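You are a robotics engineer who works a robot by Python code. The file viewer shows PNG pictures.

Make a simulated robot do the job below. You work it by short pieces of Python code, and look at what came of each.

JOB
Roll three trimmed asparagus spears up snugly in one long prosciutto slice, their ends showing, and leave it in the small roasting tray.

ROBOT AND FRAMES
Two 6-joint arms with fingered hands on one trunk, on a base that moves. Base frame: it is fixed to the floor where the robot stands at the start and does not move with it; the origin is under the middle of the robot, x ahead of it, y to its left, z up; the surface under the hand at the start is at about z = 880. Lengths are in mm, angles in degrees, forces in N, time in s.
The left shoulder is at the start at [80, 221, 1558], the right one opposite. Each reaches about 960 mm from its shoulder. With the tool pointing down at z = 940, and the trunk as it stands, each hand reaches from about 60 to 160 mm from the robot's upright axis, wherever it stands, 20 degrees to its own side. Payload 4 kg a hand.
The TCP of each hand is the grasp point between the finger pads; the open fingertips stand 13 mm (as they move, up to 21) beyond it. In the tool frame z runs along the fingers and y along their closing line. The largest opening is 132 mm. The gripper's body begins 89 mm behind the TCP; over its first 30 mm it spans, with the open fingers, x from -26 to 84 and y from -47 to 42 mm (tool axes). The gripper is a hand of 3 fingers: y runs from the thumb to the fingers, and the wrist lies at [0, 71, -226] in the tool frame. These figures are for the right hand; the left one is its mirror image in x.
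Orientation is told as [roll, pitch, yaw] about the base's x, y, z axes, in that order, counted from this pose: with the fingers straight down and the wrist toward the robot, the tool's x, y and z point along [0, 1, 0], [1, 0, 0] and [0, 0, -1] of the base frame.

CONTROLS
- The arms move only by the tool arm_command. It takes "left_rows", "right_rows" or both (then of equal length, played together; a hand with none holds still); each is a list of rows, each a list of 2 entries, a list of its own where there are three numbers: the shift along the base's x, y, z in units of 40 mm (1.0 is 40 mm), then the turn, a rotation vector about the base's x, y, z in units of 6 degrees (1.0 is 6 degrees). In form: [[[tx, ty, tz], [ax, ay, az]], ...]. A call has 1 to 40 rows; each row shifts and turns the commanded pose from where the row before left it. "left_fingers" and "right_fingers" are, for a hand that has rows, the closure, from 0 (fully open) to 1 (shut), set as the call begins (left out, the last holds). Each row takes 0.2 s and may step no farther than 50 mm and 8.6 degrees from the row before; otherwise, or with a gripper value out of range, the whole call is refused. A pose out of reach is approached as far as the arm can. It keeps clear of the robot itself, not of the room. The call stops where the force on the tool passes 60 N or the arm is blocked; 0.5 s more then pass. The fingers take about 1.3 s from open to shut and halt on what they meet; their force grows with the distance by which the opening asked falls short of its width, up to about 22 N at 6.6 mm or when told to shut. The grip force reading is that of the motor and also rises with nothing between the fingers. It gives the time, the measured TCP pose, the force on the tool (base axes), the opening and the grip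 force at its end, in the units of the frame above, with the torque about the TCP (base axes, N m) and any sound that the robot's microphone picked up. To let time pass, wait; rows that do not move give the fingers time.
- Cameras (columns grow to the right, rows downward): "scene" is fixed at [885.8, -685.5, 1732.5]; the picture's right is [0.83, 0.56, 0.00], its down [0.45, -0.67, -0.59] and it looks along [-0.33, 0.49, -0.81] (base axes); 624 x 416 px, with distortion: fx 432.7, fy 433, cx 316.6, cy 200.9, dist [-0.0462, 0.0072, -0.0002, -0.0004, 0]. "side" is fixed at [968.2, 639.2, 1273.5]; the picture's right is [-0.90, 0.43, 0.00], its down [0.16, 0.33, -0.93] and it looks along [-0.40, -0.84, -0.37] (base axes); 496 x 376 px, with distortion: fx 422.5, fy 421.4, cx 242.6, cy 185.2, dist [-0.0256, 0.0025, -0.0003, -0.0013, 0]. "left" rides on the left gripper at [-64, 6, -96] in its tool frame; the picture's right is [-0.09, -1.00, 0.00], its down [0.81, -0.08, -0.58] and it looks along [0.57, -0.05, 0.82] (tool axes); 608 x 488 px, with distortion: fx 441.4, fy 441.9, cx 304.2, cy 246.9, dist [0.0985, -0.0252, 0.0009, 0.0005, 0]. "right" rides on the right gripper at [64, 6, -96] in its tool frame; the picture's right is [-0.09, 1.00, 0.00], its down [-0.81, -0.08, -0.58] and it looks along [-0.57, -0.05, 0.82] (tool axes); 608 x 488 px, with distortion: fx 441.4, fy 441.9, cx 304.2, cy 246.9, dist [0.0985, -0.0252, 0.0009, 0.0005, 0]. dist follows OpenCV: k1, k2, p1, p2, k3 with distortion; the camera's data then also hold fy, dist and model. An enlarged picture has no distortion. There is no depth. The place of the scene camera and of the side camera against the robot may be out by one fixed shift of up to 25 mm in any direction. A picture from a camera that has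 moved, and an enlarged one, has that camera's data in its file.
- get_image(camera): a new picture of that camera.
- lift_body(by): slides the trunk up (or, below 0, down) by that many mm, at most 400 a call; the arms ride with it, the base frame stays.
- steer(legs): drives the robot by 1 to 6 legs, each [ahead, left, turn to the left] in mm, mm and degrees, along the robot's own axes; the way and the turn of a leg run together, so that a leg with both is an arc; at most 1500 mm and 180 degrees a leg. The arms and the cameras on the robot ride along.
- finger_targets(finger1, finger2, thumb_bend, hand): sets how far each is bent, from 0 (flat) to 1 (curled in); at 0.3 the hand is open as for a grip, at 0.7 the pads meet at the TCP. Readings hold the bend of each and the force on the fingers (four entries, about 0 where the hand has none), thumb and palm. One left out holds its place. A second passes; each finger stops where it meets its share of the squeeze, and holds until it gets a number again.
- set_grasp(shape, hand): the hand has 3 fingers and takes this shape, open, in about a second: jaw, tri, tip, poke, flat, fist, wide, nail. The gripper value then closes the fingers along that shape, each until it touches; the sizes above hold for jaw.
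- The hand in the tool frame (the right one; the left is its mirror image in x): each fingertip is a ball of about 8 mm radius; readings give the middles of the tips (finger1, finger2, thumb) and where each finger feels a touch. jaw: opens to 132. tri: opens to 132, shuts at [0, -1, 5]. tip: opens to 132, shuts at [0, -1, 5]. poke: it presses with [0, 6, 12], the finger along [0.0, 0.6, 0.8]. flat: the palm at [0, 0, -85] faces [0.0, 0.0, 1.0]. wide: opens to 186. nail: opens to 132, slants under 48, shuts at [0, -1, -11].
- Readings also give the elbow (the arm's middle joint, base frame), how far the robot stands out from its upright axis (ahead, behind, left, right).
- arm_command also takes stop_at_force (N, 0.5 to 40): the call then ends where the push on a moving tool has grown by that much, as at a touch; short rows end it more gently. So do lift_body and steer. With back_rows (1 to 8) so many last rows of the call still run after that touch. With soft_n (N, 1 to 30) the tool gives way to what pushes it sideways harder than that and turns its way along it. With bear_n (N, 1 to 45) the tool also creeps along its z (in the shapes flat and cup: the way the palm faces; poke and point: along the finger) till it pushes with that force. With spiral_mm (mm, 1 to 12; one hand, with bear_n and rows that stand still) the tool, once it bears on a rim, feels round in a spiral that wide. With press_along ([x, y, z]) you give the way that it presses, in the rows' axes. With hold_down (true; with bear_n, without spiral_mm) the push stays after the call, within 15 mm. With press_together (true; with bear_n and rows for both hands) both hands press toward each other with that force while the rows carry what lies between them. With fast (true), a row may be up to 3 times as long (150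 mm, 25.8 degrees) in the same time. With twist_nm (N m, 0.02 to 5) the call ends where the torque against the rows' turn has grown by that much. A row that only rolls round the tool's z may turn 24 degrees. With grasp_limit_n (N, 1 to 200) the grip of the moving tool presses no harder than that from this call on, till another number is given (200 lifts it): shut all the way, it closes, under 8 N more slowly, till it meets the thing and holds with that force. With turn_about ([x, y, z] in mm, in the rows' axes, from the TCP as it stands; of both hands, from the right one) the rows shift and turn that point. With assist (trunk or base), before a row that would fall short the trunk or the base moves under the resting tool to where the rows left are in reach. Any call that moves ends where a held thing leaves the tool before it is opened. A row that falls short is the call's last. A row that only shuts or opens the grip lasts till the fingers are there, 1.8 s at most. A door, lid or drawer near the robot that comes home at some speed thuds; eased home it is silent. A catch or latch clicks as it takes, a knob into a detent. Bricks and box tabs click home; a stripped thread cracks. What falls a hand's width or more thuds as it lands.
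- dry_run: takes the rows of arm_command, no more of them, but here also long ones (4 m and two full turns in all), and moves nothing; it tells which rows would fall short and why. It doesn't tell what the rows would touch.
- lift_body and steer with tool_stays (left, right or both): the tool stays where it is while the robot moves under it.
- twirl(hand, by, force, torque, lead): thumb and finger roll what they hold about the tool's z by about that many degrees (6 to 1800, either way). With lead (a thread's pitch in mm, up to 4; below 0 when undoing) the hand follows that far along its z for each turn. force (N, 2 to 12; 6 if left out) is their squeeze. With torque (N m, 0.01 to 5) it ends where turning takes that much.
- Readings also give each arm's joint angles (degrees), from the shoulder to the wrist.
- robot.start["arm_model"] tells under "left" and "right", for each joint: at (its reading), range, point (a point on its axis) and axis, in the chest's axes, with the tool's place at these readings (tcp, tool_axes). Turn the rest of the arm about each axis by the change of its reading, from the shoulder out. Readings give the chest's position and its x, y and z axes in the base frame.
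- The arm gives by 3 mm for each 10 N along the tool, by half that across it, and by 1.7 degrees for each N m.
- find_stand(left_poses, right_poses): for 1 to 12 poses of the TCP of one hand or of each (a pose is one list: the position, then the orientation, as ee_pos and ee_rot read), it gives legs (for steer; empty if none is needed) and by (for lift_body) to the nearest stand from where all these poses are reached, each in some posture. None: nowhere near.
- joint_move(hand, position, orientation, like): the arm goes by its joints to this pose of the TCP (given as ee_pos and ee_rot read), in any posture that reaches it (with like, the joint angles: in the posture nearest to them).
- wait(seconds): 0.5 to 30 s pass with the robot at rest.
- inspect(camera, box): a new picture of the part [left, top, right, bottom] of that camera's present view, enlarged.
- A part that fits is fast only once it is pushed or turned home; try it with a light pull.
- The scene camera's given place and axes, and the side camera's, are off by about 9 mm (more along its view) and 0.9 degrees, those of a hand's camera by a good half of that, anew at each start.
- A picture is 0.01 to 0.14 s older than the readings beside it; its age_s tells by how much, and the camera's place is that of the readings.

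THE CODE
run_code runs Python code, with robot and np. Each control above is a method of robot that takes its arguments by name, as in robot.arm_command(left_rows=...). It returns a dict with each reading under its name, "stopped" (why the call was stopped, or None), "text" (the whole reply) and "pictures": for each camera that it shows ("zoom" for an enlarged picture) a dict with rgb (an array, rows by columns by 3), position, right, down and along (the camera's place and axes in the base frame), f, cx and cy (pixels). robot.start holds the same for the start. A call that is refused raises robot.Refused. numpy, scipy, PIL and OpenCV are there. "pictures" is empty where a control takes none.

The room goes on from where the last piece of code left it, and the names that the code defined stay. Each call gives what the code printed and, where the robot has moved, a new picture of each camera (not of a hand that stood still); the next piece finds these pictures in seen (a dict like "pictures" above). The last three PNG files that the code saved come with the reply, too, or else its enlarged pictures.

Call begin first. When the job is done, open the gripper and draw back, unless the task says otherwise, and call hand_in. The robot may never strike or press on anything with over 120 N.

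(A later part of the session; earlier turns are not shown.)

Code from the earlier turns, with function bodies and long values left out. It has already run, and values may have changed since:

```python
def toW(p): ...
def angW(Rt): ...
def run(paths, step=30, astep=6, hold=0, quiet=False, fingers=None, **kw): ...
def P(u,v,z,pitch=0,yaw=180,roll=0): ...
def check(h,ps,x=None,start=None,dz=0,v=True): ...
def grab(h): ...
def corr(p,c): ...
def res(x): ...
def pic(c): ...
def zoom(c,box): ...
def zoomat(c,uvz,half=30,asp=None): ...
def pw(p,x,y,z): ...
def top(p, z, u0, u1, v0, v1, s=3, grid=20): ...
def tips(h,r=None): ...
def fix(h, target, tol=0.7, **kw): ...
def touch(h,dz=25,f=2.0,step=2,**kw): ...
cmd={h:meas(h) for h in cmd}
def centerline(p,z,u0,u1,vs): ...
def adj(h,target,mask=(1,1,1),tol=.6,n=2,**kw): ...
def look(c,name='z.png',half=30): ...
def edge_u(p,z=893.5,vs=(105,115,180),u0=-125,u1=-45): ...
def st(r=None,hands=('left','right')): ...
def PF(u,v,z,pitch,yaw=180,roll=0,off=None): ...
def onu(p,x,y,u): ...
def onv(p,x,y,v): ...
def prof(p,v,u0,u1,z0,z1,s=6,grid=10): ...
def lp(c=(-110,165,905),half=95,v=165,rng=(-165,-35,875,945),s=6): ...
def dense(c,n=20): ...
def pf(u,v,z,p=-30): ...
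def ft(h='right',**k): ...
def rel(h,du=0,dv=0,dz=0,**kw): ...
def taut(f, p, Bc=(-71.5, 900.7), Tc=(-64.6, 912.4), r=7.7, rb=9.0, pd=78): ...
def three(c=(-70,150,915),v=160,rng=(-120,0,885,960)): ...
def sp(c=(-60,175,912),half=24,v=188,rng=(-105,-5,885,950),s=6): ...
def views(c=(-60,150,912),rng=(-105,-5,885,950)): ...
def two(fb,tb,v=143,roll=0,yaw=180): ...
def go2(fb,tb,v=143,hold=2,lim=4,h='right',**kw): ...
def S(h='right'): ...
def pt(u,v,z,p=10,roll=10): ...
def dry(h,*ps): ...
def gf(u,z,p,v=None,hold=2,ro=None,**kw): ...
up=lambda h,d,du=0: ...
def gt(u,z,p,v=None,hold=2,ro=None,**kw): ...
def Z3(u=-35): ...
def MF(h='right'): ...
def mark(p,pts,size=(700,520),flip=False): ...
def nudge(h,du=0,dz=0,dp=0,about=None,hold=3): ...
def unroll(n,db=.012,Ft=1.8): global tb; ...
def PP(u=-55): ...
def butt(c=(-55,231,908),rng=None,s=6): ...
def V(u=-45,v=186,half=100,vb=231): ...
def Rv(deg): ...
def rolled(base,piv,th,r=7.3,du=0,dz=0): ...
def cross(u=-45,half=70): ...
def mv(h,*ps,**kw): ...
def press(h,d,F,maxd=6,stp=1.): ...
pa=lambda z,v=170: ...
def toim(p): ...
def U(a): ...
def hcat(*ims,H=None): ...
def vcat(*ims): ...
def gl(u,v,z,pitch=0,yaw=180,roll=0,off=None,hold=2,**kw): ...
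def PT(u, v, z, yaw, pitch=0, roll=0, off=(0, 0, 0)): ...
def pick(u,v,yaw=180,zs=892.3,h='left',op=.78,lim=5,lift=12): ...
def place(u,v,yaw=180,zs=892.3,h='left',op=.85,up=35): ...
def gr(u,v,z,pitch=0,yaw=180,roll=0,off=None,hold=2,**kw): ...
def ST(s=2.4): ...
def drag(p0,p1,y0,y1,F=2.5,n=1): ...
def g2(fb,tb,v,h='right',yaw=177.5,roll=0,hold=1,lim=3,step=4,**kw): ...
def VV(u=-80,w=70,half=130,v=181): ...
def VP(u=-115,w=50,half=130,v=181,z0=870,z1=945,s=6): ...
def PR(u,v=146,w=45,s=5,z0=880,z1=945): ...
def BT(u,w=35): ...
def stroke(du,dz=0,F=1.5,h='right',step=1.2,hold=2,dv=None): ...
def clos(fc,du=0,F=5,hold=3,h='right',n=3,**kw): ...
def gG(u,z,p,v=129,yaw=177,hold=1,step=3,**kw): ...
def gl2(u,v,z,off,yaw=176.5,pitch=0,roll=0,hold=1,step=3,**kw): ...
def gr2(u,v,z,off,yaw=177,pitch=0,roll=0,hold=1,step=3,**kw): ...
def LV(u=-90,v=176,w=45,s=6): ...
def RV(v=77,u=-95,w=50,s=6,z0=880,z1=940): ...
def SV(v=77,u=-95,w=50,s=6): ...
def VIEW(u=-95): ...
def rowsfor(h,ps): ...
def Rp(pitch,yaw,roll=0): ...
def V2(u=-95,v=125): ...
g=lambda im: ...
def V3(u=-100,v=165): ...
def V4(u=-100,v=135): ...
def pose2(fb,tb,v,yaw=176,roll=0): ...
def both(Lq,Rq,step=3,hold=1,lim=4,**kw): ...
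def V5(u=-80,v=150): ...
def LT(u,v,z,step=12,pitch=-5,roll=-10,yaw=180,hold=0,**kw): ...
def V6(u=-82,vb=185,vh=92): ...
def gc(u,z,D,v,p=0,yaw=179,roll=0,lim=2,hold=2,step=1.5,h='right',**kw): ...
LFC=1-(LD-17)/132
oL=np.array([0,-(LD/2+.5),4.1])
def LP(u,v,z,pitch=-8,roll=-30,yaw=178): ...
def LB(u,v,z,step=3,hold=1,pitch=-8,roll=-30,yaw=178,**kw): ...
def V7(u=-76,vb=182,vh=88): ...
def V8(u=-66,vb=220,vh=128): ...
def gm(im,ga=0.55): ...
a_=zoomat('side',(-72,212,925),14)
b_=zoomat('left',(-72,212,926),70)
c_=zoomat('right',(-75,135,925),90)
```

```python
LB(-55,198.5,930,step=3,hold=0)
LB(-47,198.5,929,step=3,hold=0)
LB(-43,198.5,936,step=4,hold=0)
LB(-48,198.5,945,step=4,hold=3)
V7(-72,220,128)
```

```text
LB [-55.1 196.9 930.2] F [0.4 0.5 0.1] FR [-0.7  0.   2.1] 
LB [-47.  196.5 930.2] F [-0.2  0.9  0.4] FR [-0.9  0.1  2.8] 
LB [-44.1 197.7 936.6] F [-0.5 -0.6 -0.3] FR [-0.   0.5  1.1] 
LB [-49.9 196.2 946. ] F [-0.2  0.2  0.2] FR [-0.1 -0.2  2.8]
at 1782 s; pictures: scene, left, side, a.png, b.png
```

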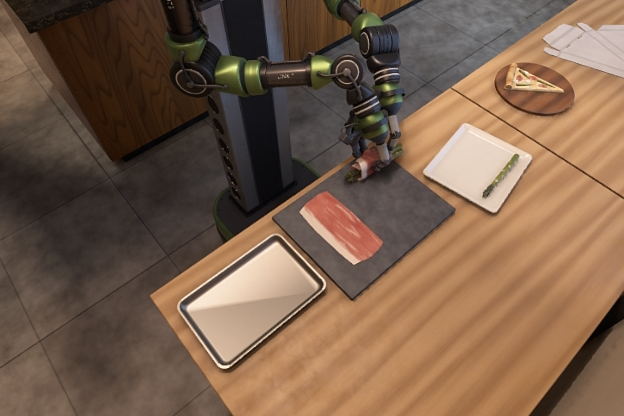

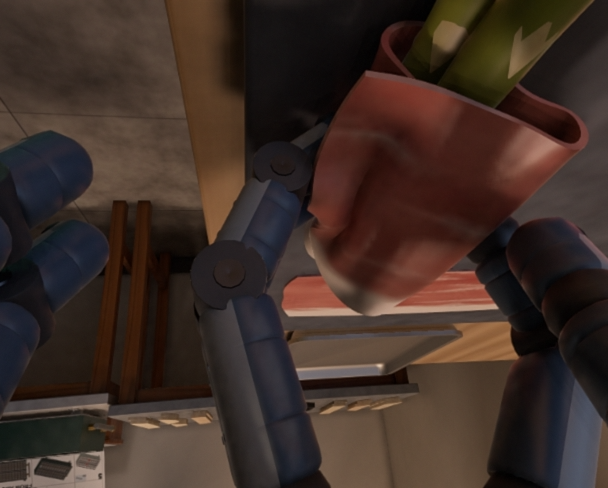

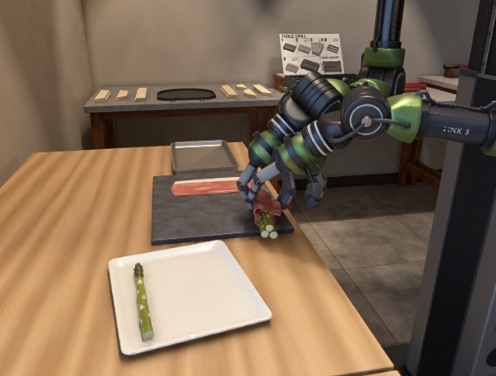

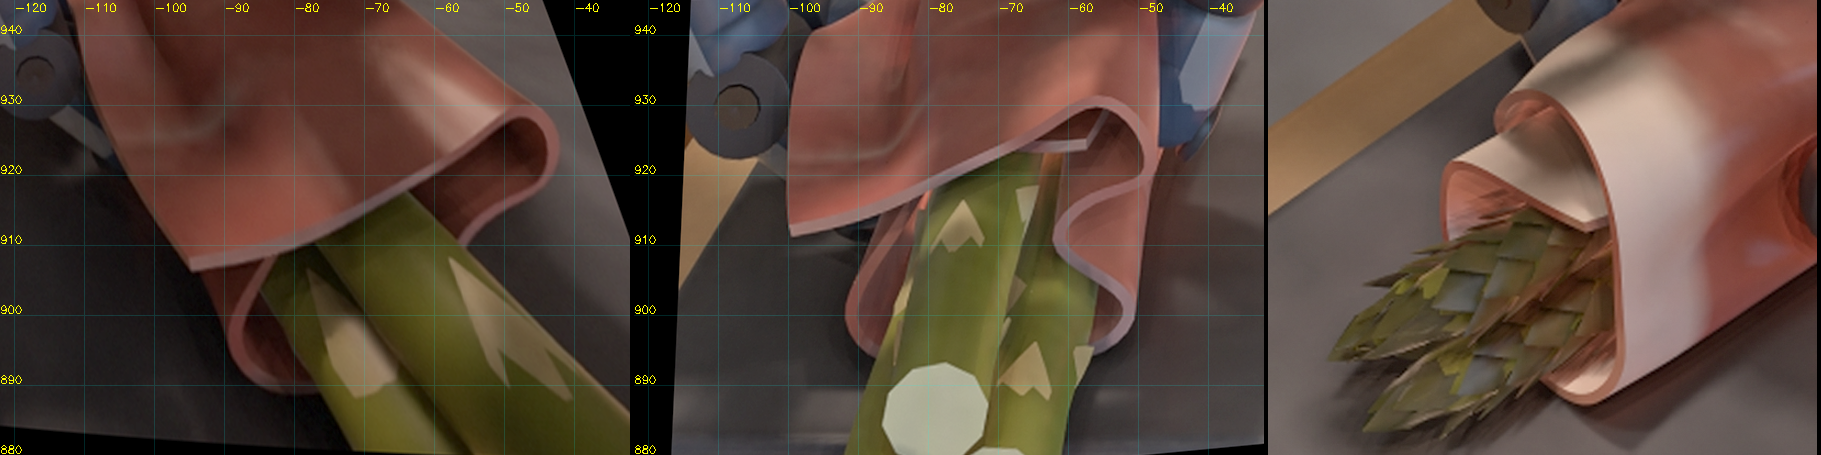

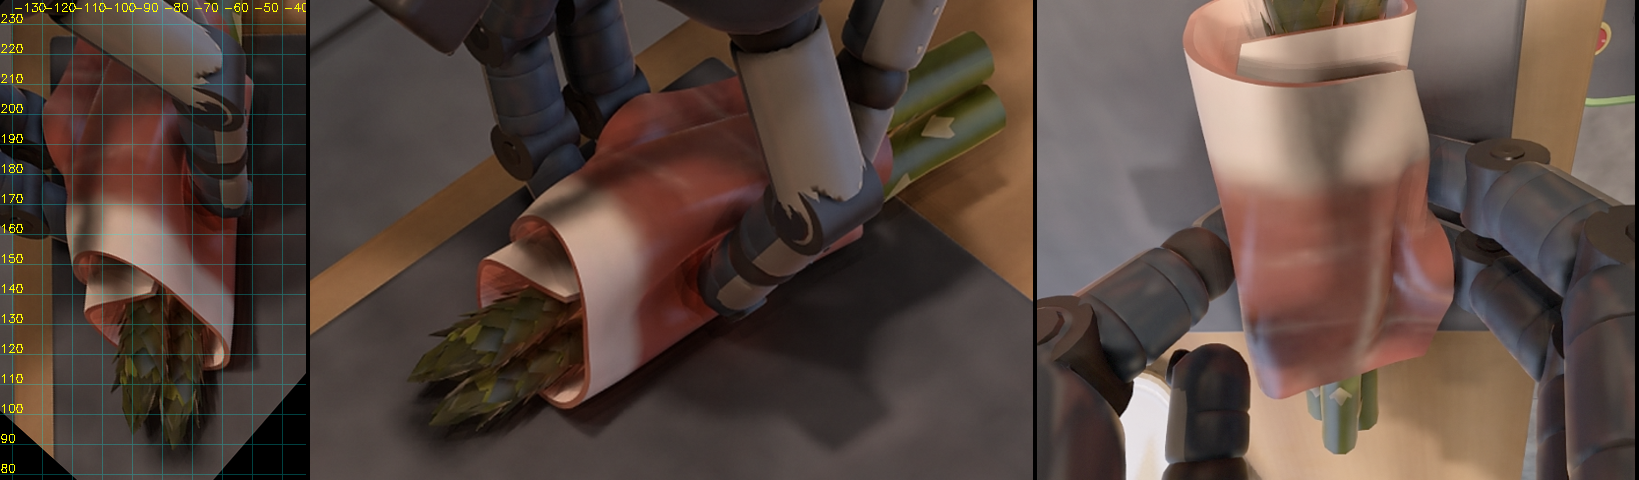

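```python
LB(-54,199,942,step=3,hold=0)
LB(-57,199,935,step=2,hold=0)
LB(-59,199,930.5,step=1.5,hold=2)
LB(-60,199,928.5,step=1,hold=3)
V7(-72,220,128)
```

```text
LB [-55.2 199.1 943.8] F [ 0.2 -0.9  0.1] FR [-0.3  0.   1.9] 
LB [-57.5 198.  935.6] F [-0.3  0.3  0.7] FR [0.1 0.5 2.5] 
LB [-59.2 197.1 930.7] F [-0.1 -0.1  0.1] FR [ 0.3 -1.4  2. ] 
LB [-61.7 197.2 929. ] F [0.7 0.4 0.3] FR [0.5 0.1 2.7]
at 1787 s; pictures: scene, left, side, a.png, b.png
```

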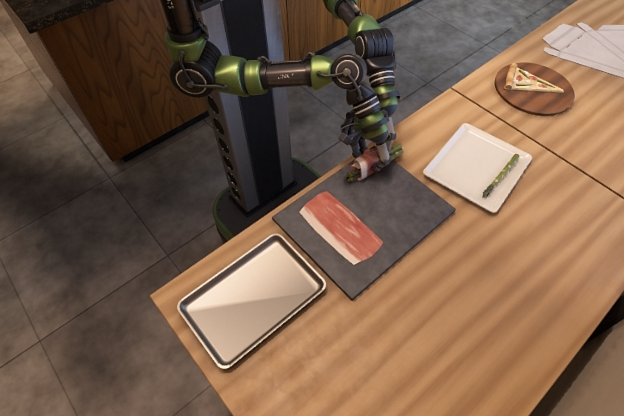

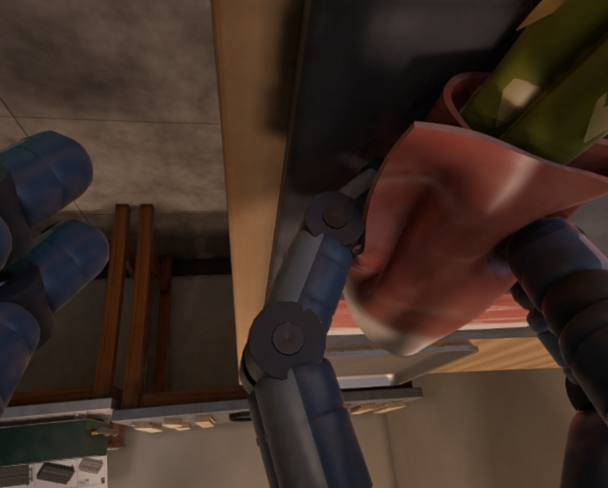

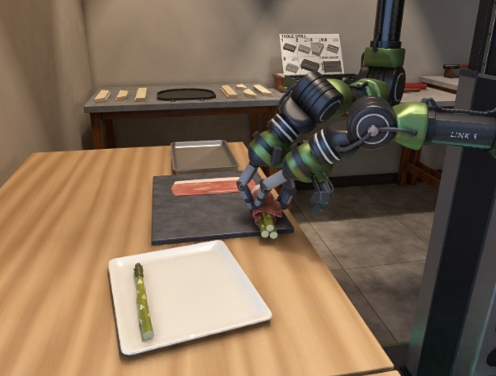

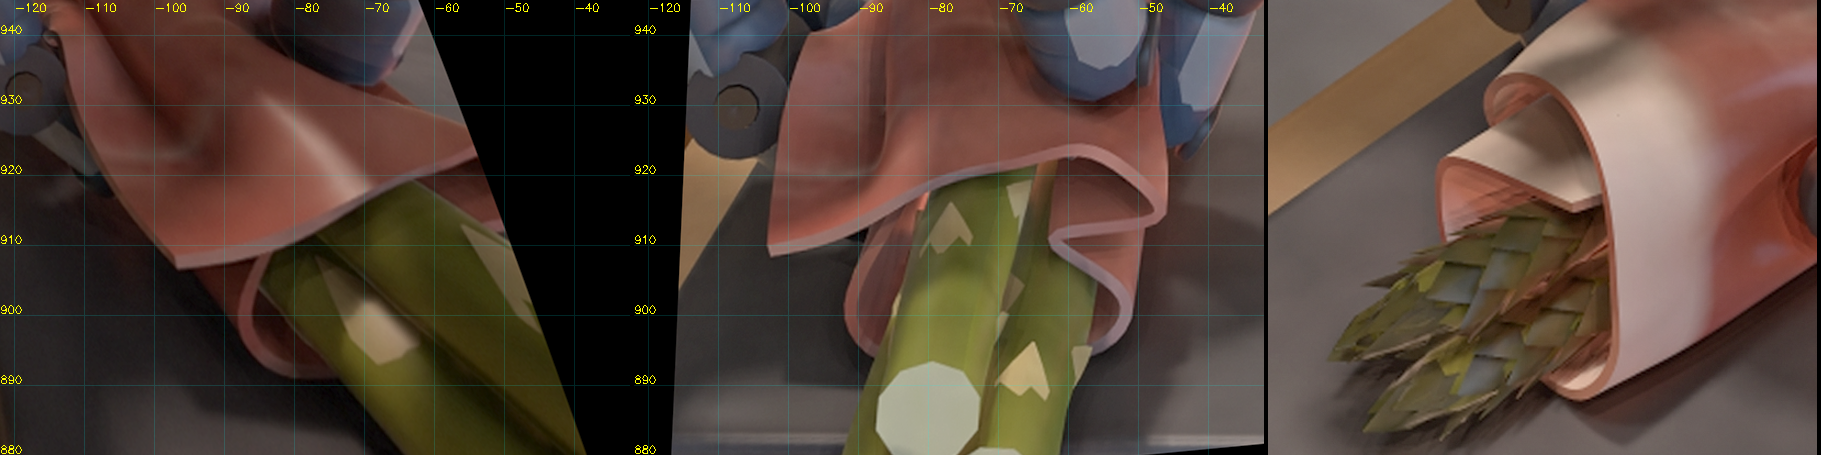

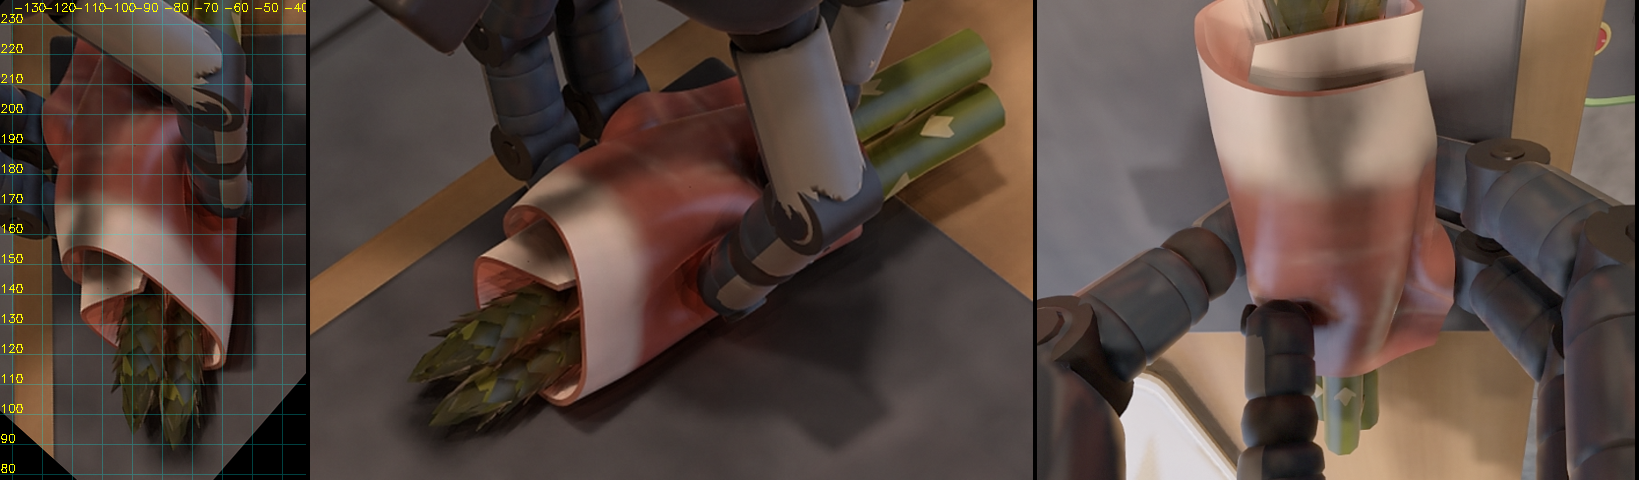

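```python
LB(-57.5,199,926.6,step=1.5,hold=1)
LB(-55.3,199,924,step=1.5,hold=1)
LB(-53.8,199,921.2,step=1.5,hold=3)
V7(-72,220,128)
```

```text
LB [-58.6 198.4 927.4] F [-0.2 -0.6  1.1] FR [-0.6  0.2  2.8] 
LB [-56.9 197.5 925.7] F [-0.1  0.2  1.5] FR [ 0.3 -0.2  2. ] 
LB [-54.9 197.5 925.2] F [0.  0.2 1. ] FR [-0.2 -0.7  2.3]
at 1791 s; pictures: scene, left, side, a.png, b.png
```

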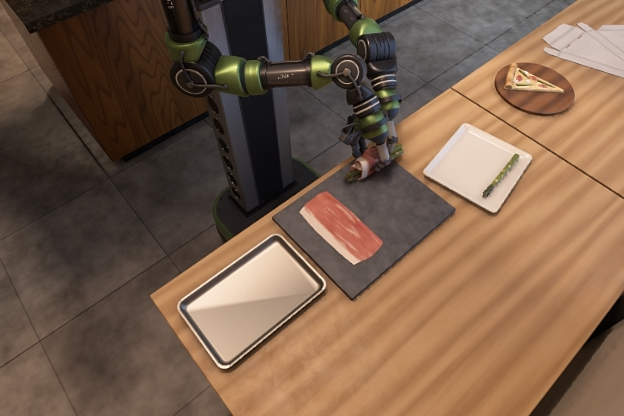

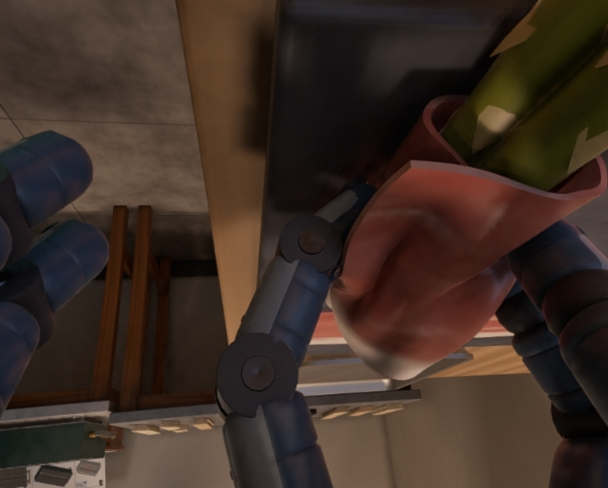

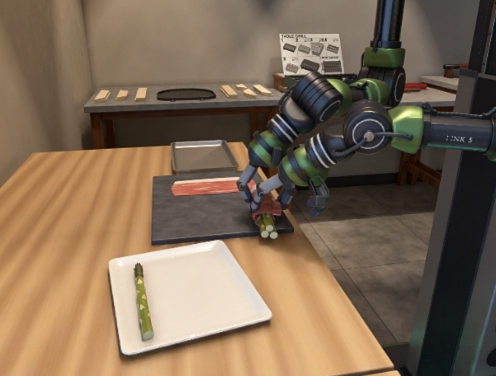

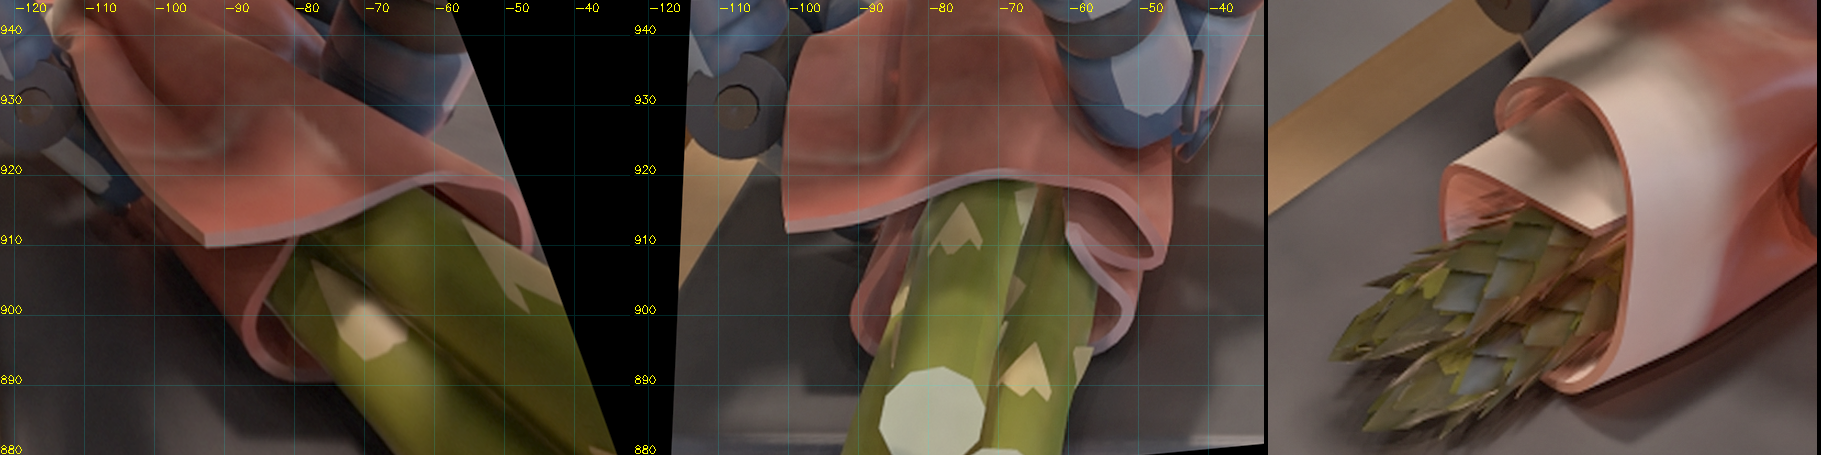

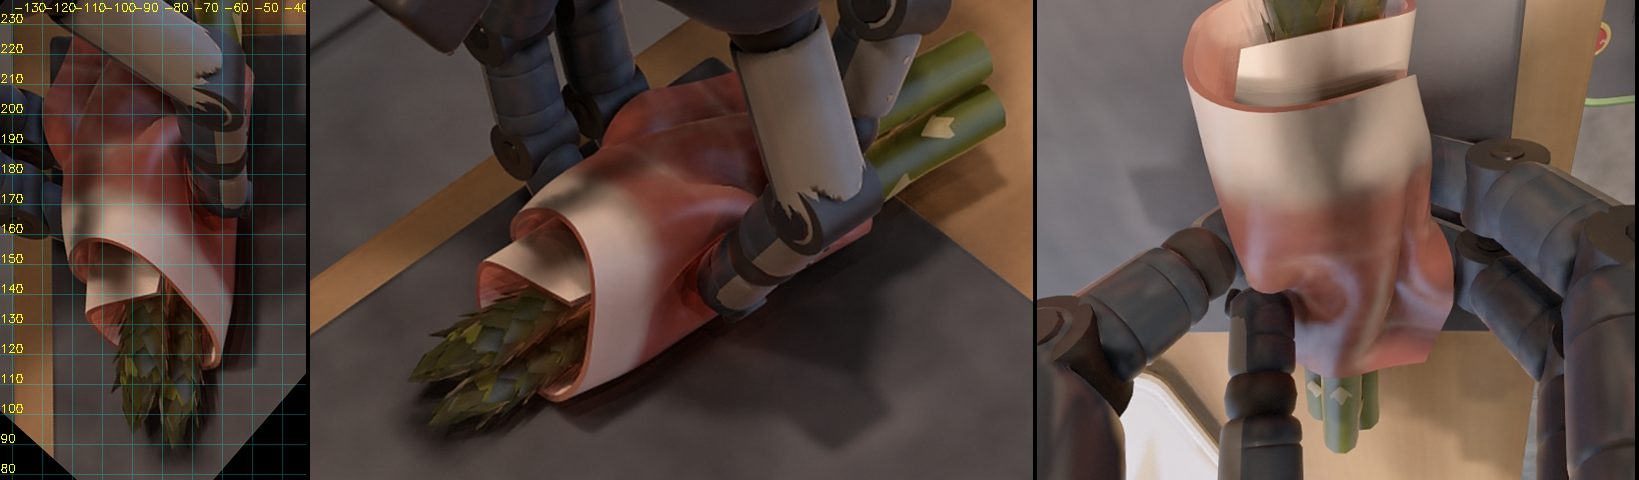

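```python
g2((-97.3,904.8),(-51.5,912),173.5,yaw=178,hold=2,lim=2,step=1.5)
g2((-97.3,904.8),(-47.5,913),173.5,yaw=178,hold=2,lim=2,step=1.5)
V7(-72,220,128)
```

```text
f [-97.6 905.2] t [-51.3 912.8] v 172.3 p -9 F [-0.8 -0.3 -0.1] ff [0.  0.  0.1] 
f [-97.2 904.9] t [-46.9 912.5] v 173.3 p -9 F [-0.6  0.1  0. ] ff [0.1 0.1 0.1]
at 1793 s; pictures: scene, right, side, a.png, b.png
```

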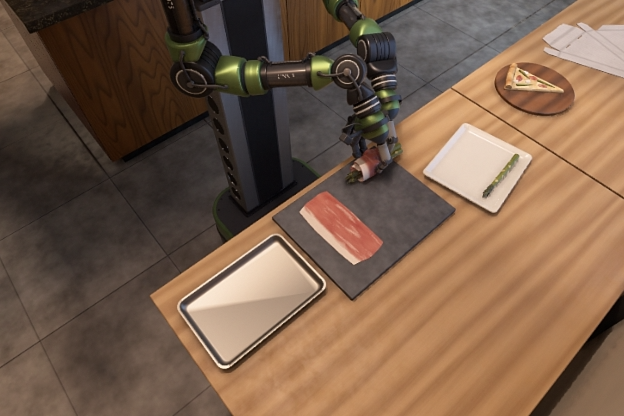

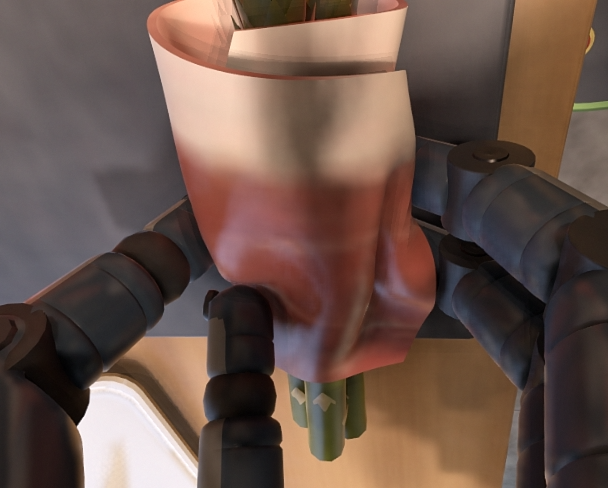

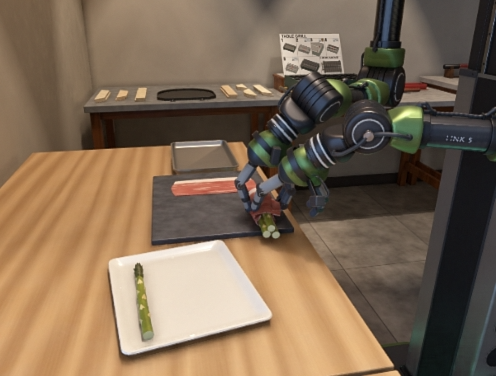

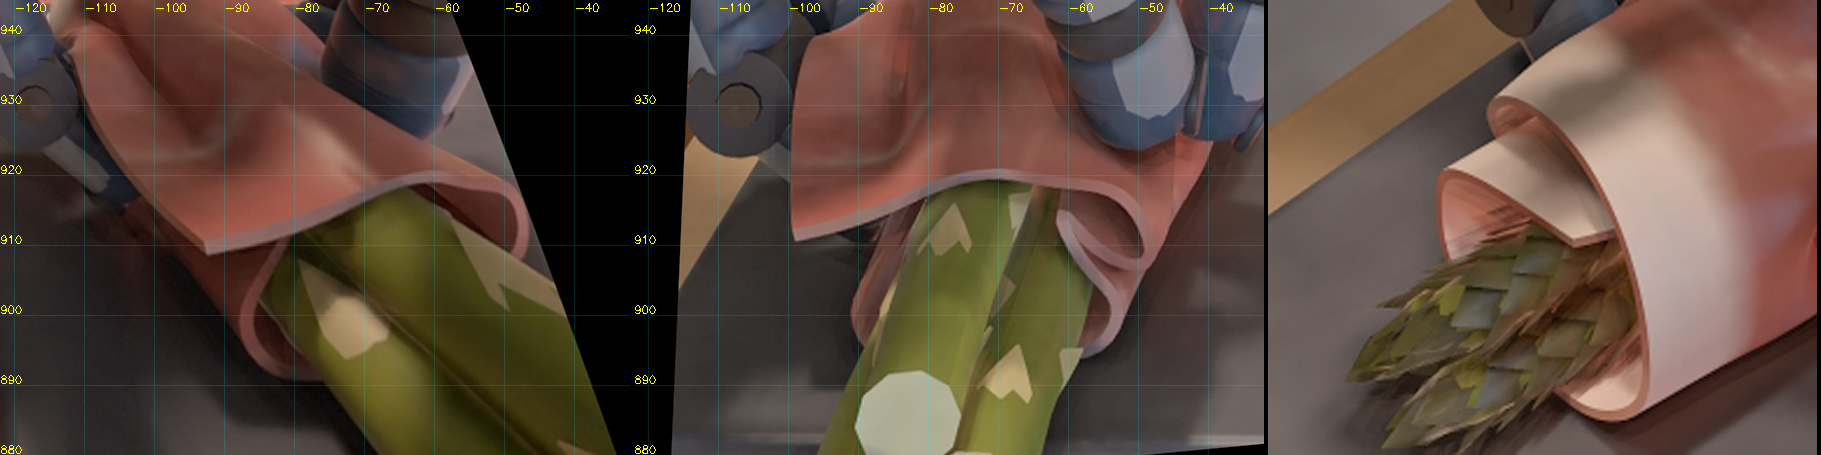

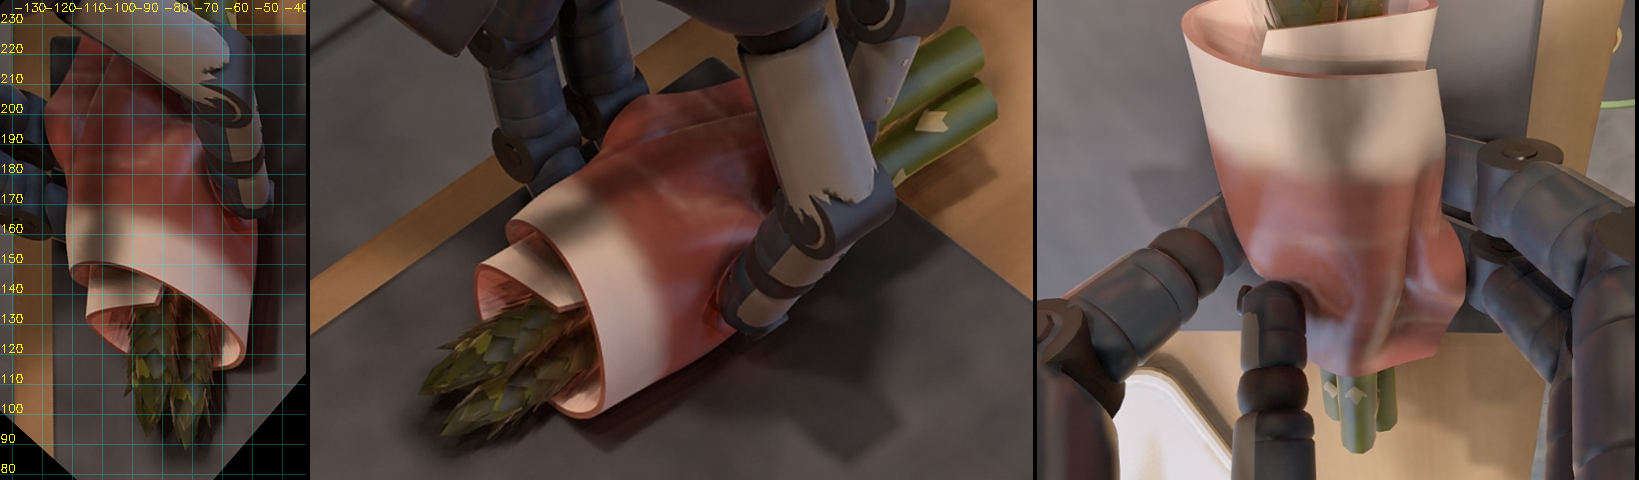

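```python
g2((-97.3,904.8),(-47.5,918),173,yaw=178,hold=0,lim=2,step=2)
g2((-97.3,904.8),(-49,923),173,yaw=178,hold=1,lim=2,step=2)
g2((-97.3,904.8),(-53,923),173,yaw=178,hold=3,lim=2,step=1.5)
V7(-72,220,128)
```

```text
f [-97.4 905. ] t [-46.3 918.5] v 172.4 p -15 F [-0.6 -0.9  0. ] ff [0.1 0.1 0.1] 
f [-98.5 904.9] t [-49.5 923.4] v 172.8 p -21 F [-0.2  0.4 -0.2] ff [0. 0. 0.] 
f [-97.8 905.4] t [-55.3 922.3] v 172.6 p -22 F [-0.2 -0.3 -0.1] ff [0.  0.  0.1]
at 1796 s; pictures: scene, right, left, side, a.png, b.png
```

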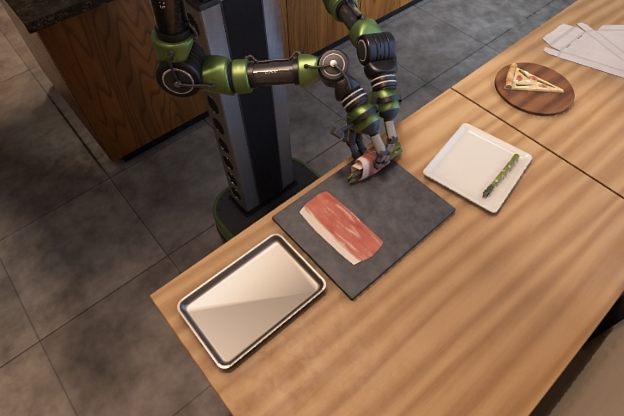

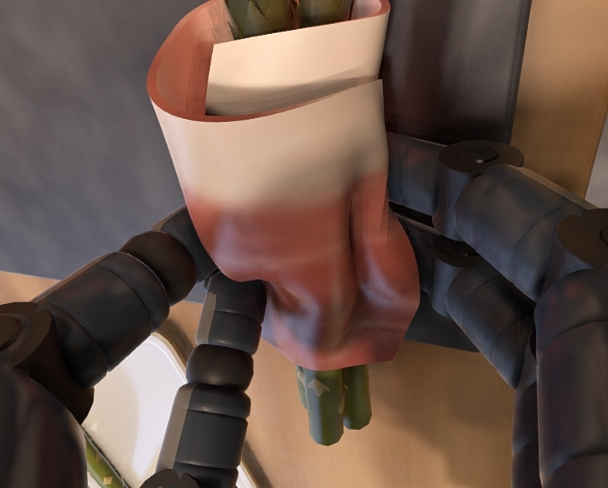

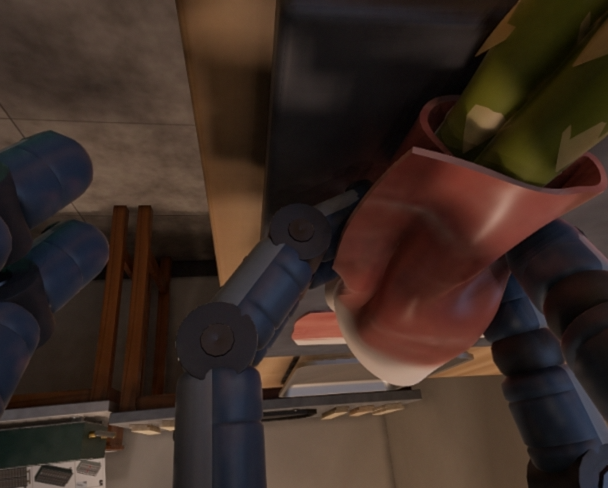

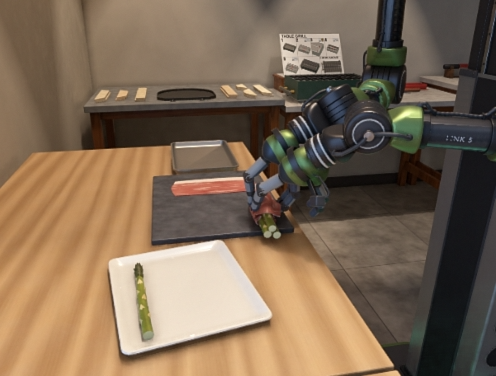

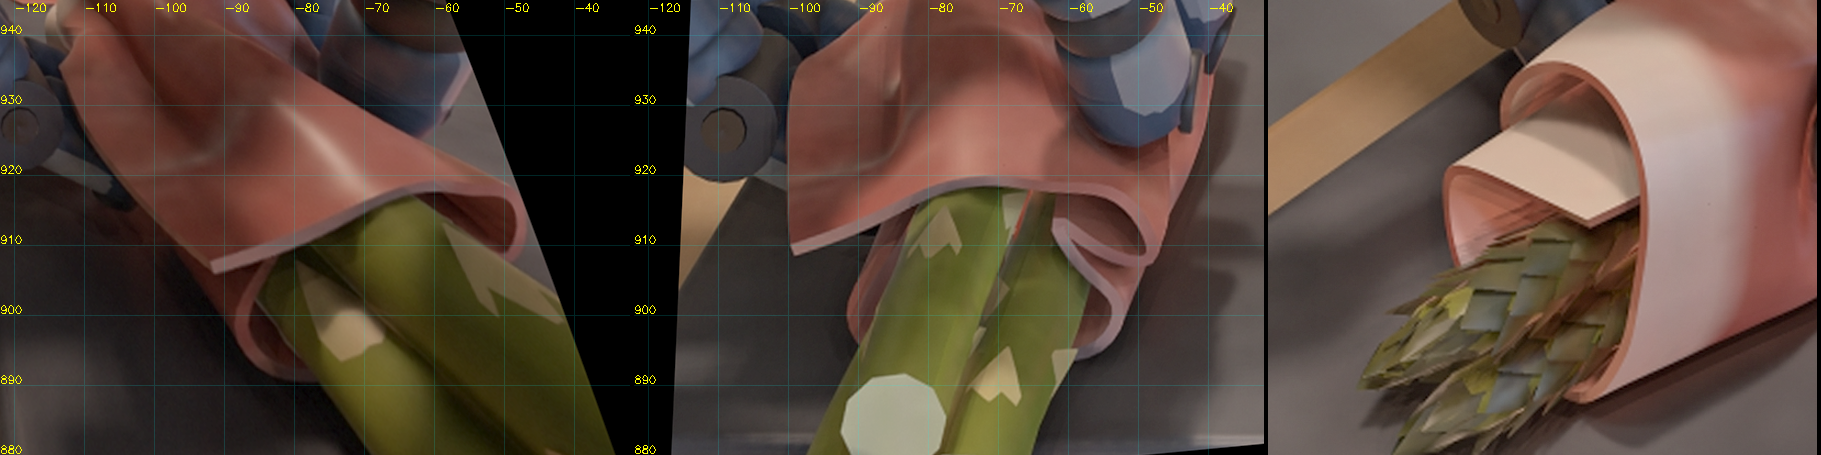

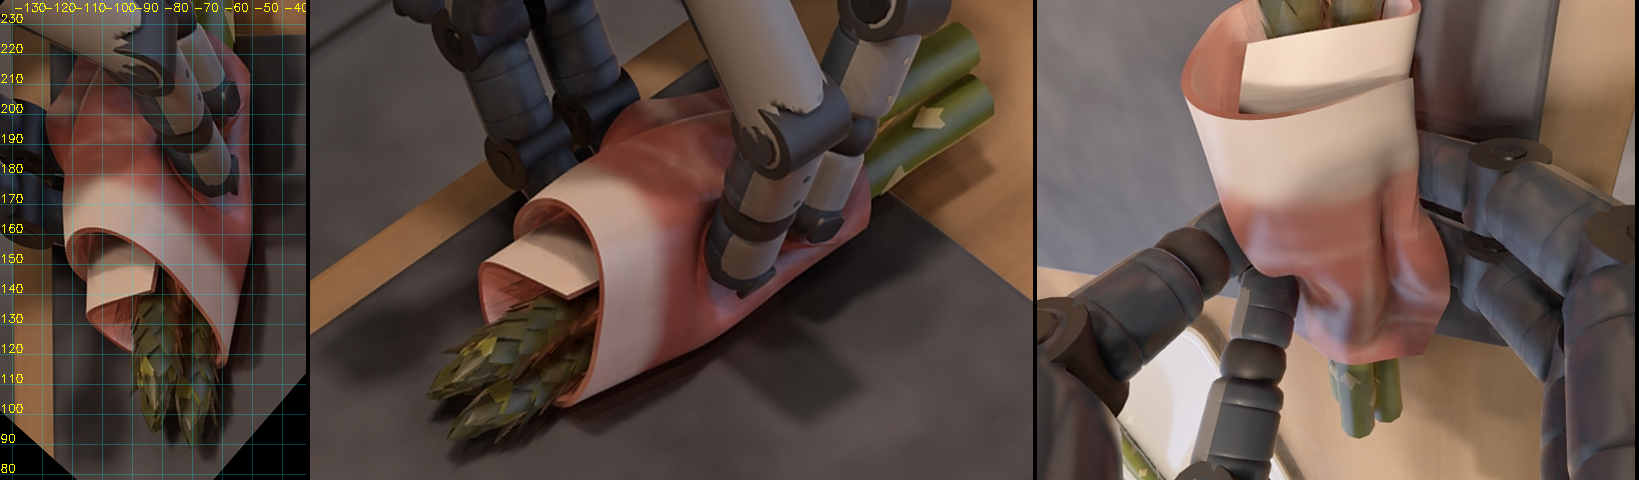

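```python
gc(-77.6,912.8,42,173,p=-19,yaw=179,lim=1.5,hold=3)
LB(-52,199.5,926,step=2,hold=0)
LB(-46,200,933,step=3,hold=0)
LB(-44,201,940,step=3,hold=3)
S('right')
V7(-72,220,128)
```

```text
f [-99.1 906.4] t [-58.9 920.4] v 172.4 D 42.6 F [ 0.5 -0.5  0.2] g 1.8 
LB [-54.1 198.5 928.2] F [-0.9 -0.4 -0.4] FR [ 0.1  0.5 -0.1] 
LB [-47.3 198.1 935.5] F [-0.  -1.4  0. ] FR [-0.2 -0.5 -0.2] 
LB [-44.3 200.9 941.3] F [-0.1 -0.3 -0. ] FR [-1.2 -0.7  0.7] 
f [-98.1 906. ] t [-60.  919.7] v 173.2 F [-1.2 -0.7  0.7] ff [0.  0.  0.1 0.  0.1 0.1] bend [0.62, 0.63, 0.63] None
at 1801 s; pictures: scene, right, left, side, a.png, b.png
```

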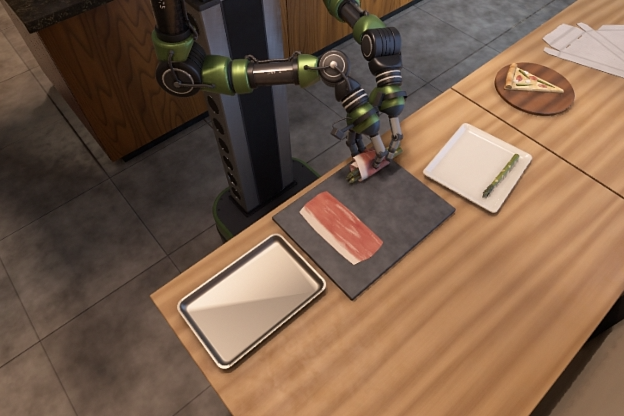

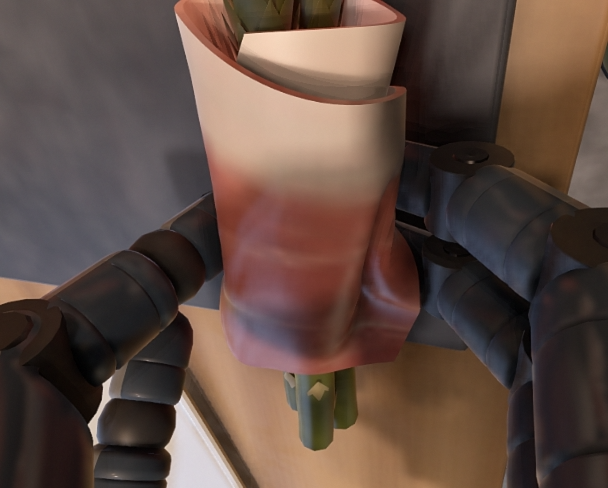

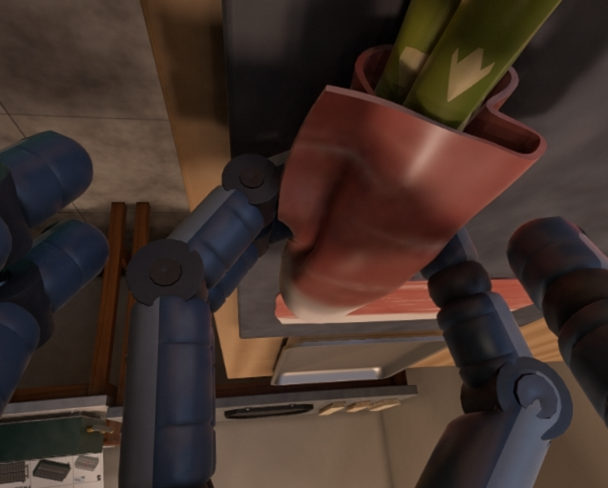

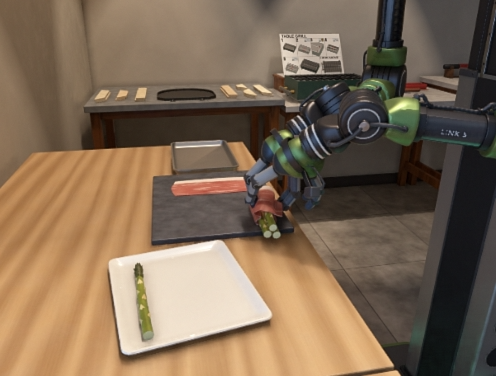

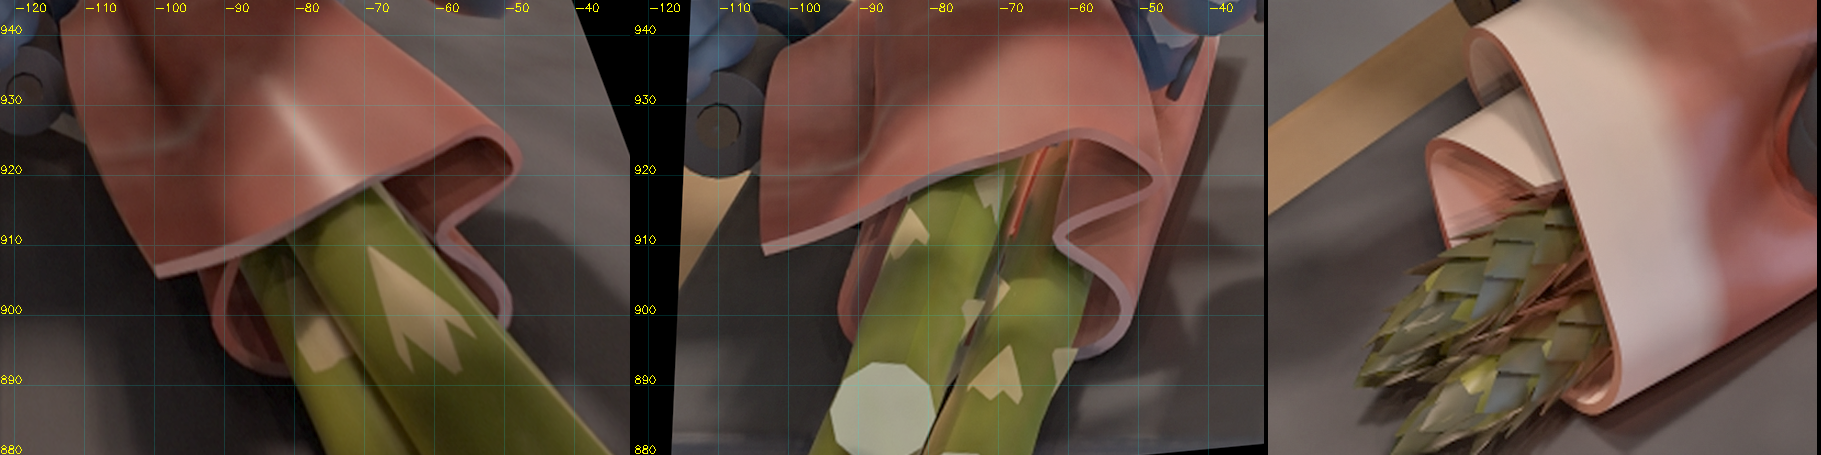

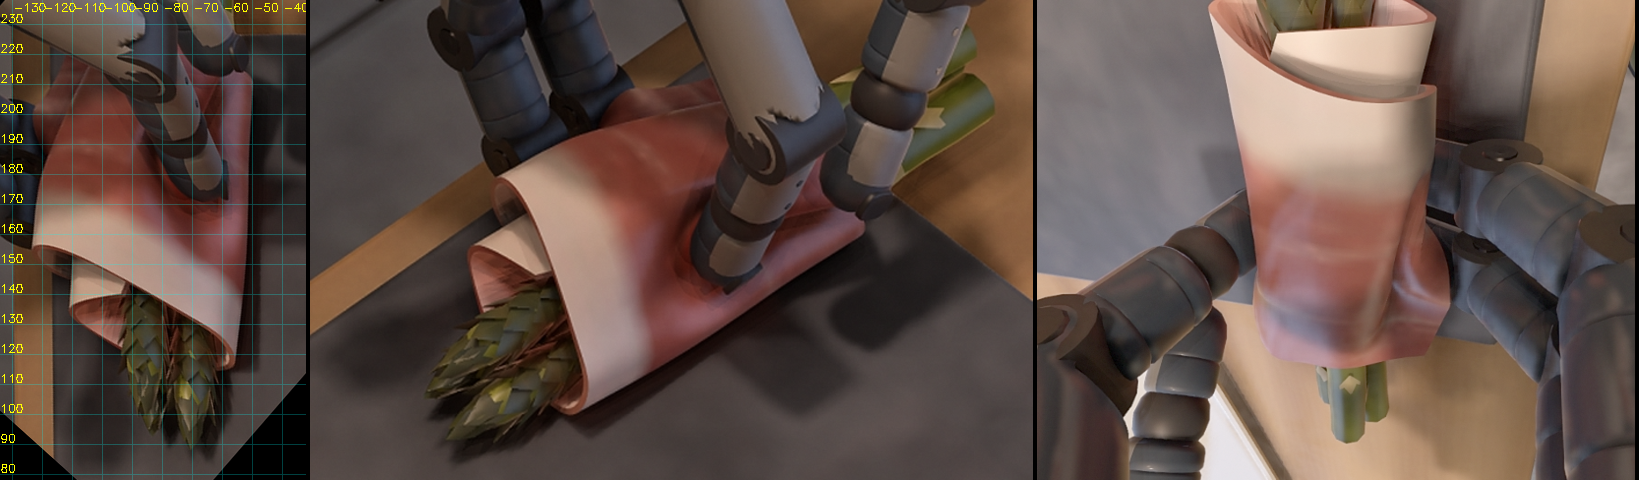

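```python
a_=zoomat('side',(-68,212,918),14); b_=zoomat('left',(-64,218,918),70); c_=zoomat('scene',(-78,135,918),14)
hcat(gm(a_['rgb']),gm(b_['rgb']),gm(c_['rgb'],.6),H=440).save('a.png')
```

```text
at 1801 s; pictures: a.png
```

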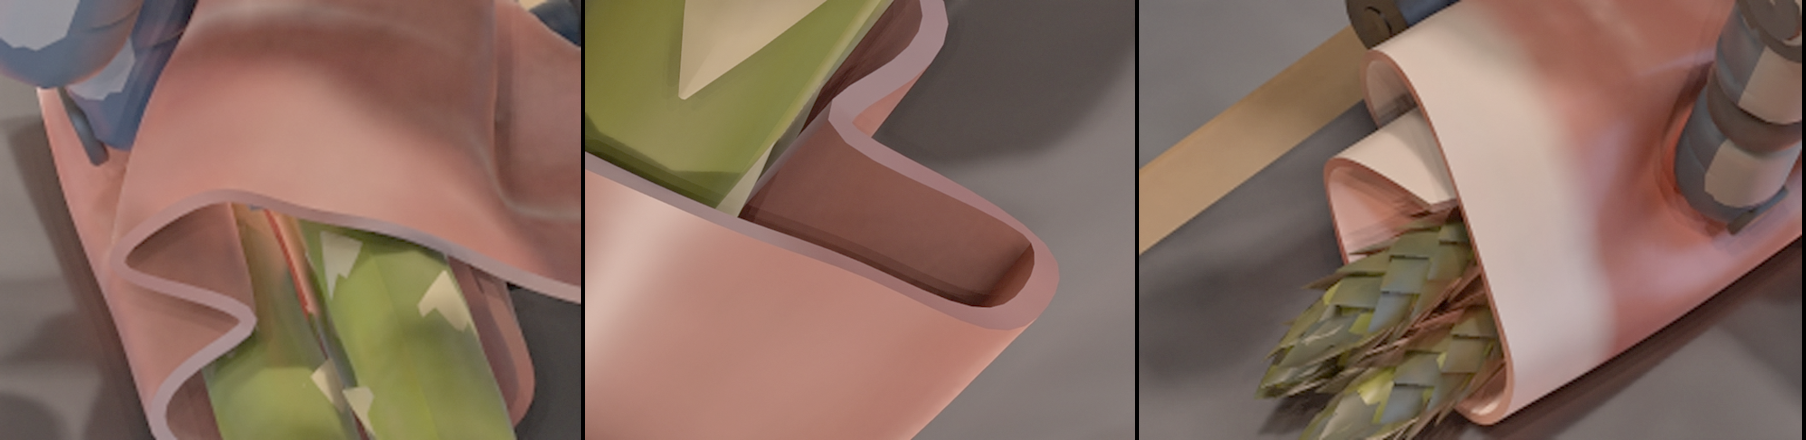

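```python
LB(-44,215,965,step=8,hold=0)
mv('left',P(-70,300,975,-5,-170,-20) if False else P(-70,300,965,0,-165,-20),step=15,quiet=True,fingers=.1) if False else None
print(LFC, oL)
print(toW(cmd['left'][0]))
```

```text
LB [-45.1 215.7 965.3] F [-0.1 -0.1  0.5] FR [-0.7  0.3  1.1] 
0.21969696969696972 [  0.  -60.5   4.1]
[-104.5  214.9  961.2]
at 1802 s; pictures: scene, left, side
```

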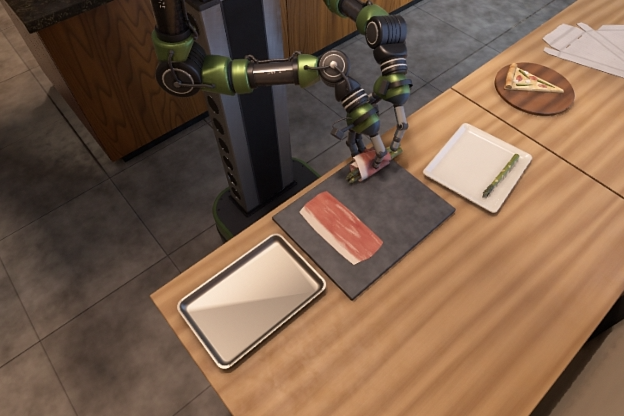

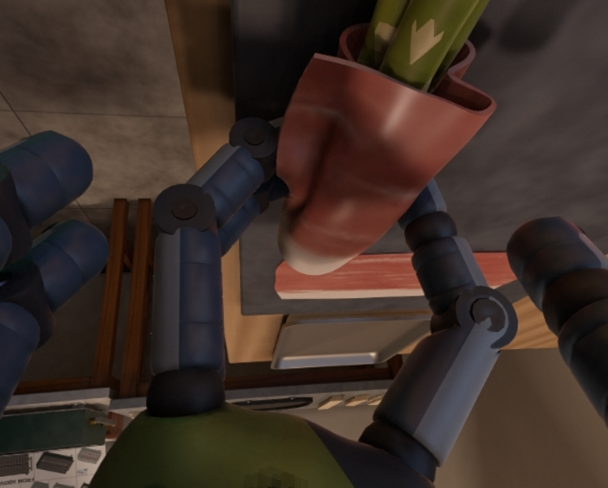

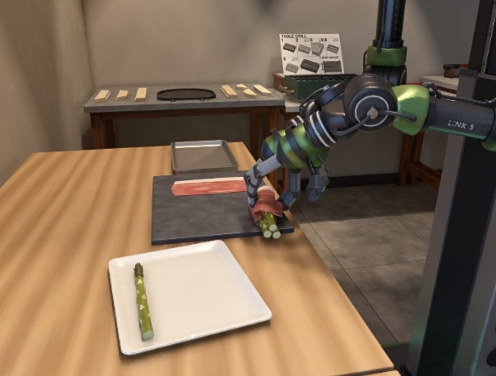

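```python
LB(-44,270,970,step=15,hold=0)
mv('left',P(-70,300,965,0,-165,-20),step=15,quiet=True,fingers=.1)
mv('left',P(-70,322,944,0,-160,-33),step=10,quiet=True,hold=1)
V6(-72,222,128)
```

```text
LB [-44.3 269.6 971.6] F [-0.1  1.  -0.5] FR [ 0.4  0.8 -0.3]
at 1806 s; pictures: scene, left, side, a.png
```

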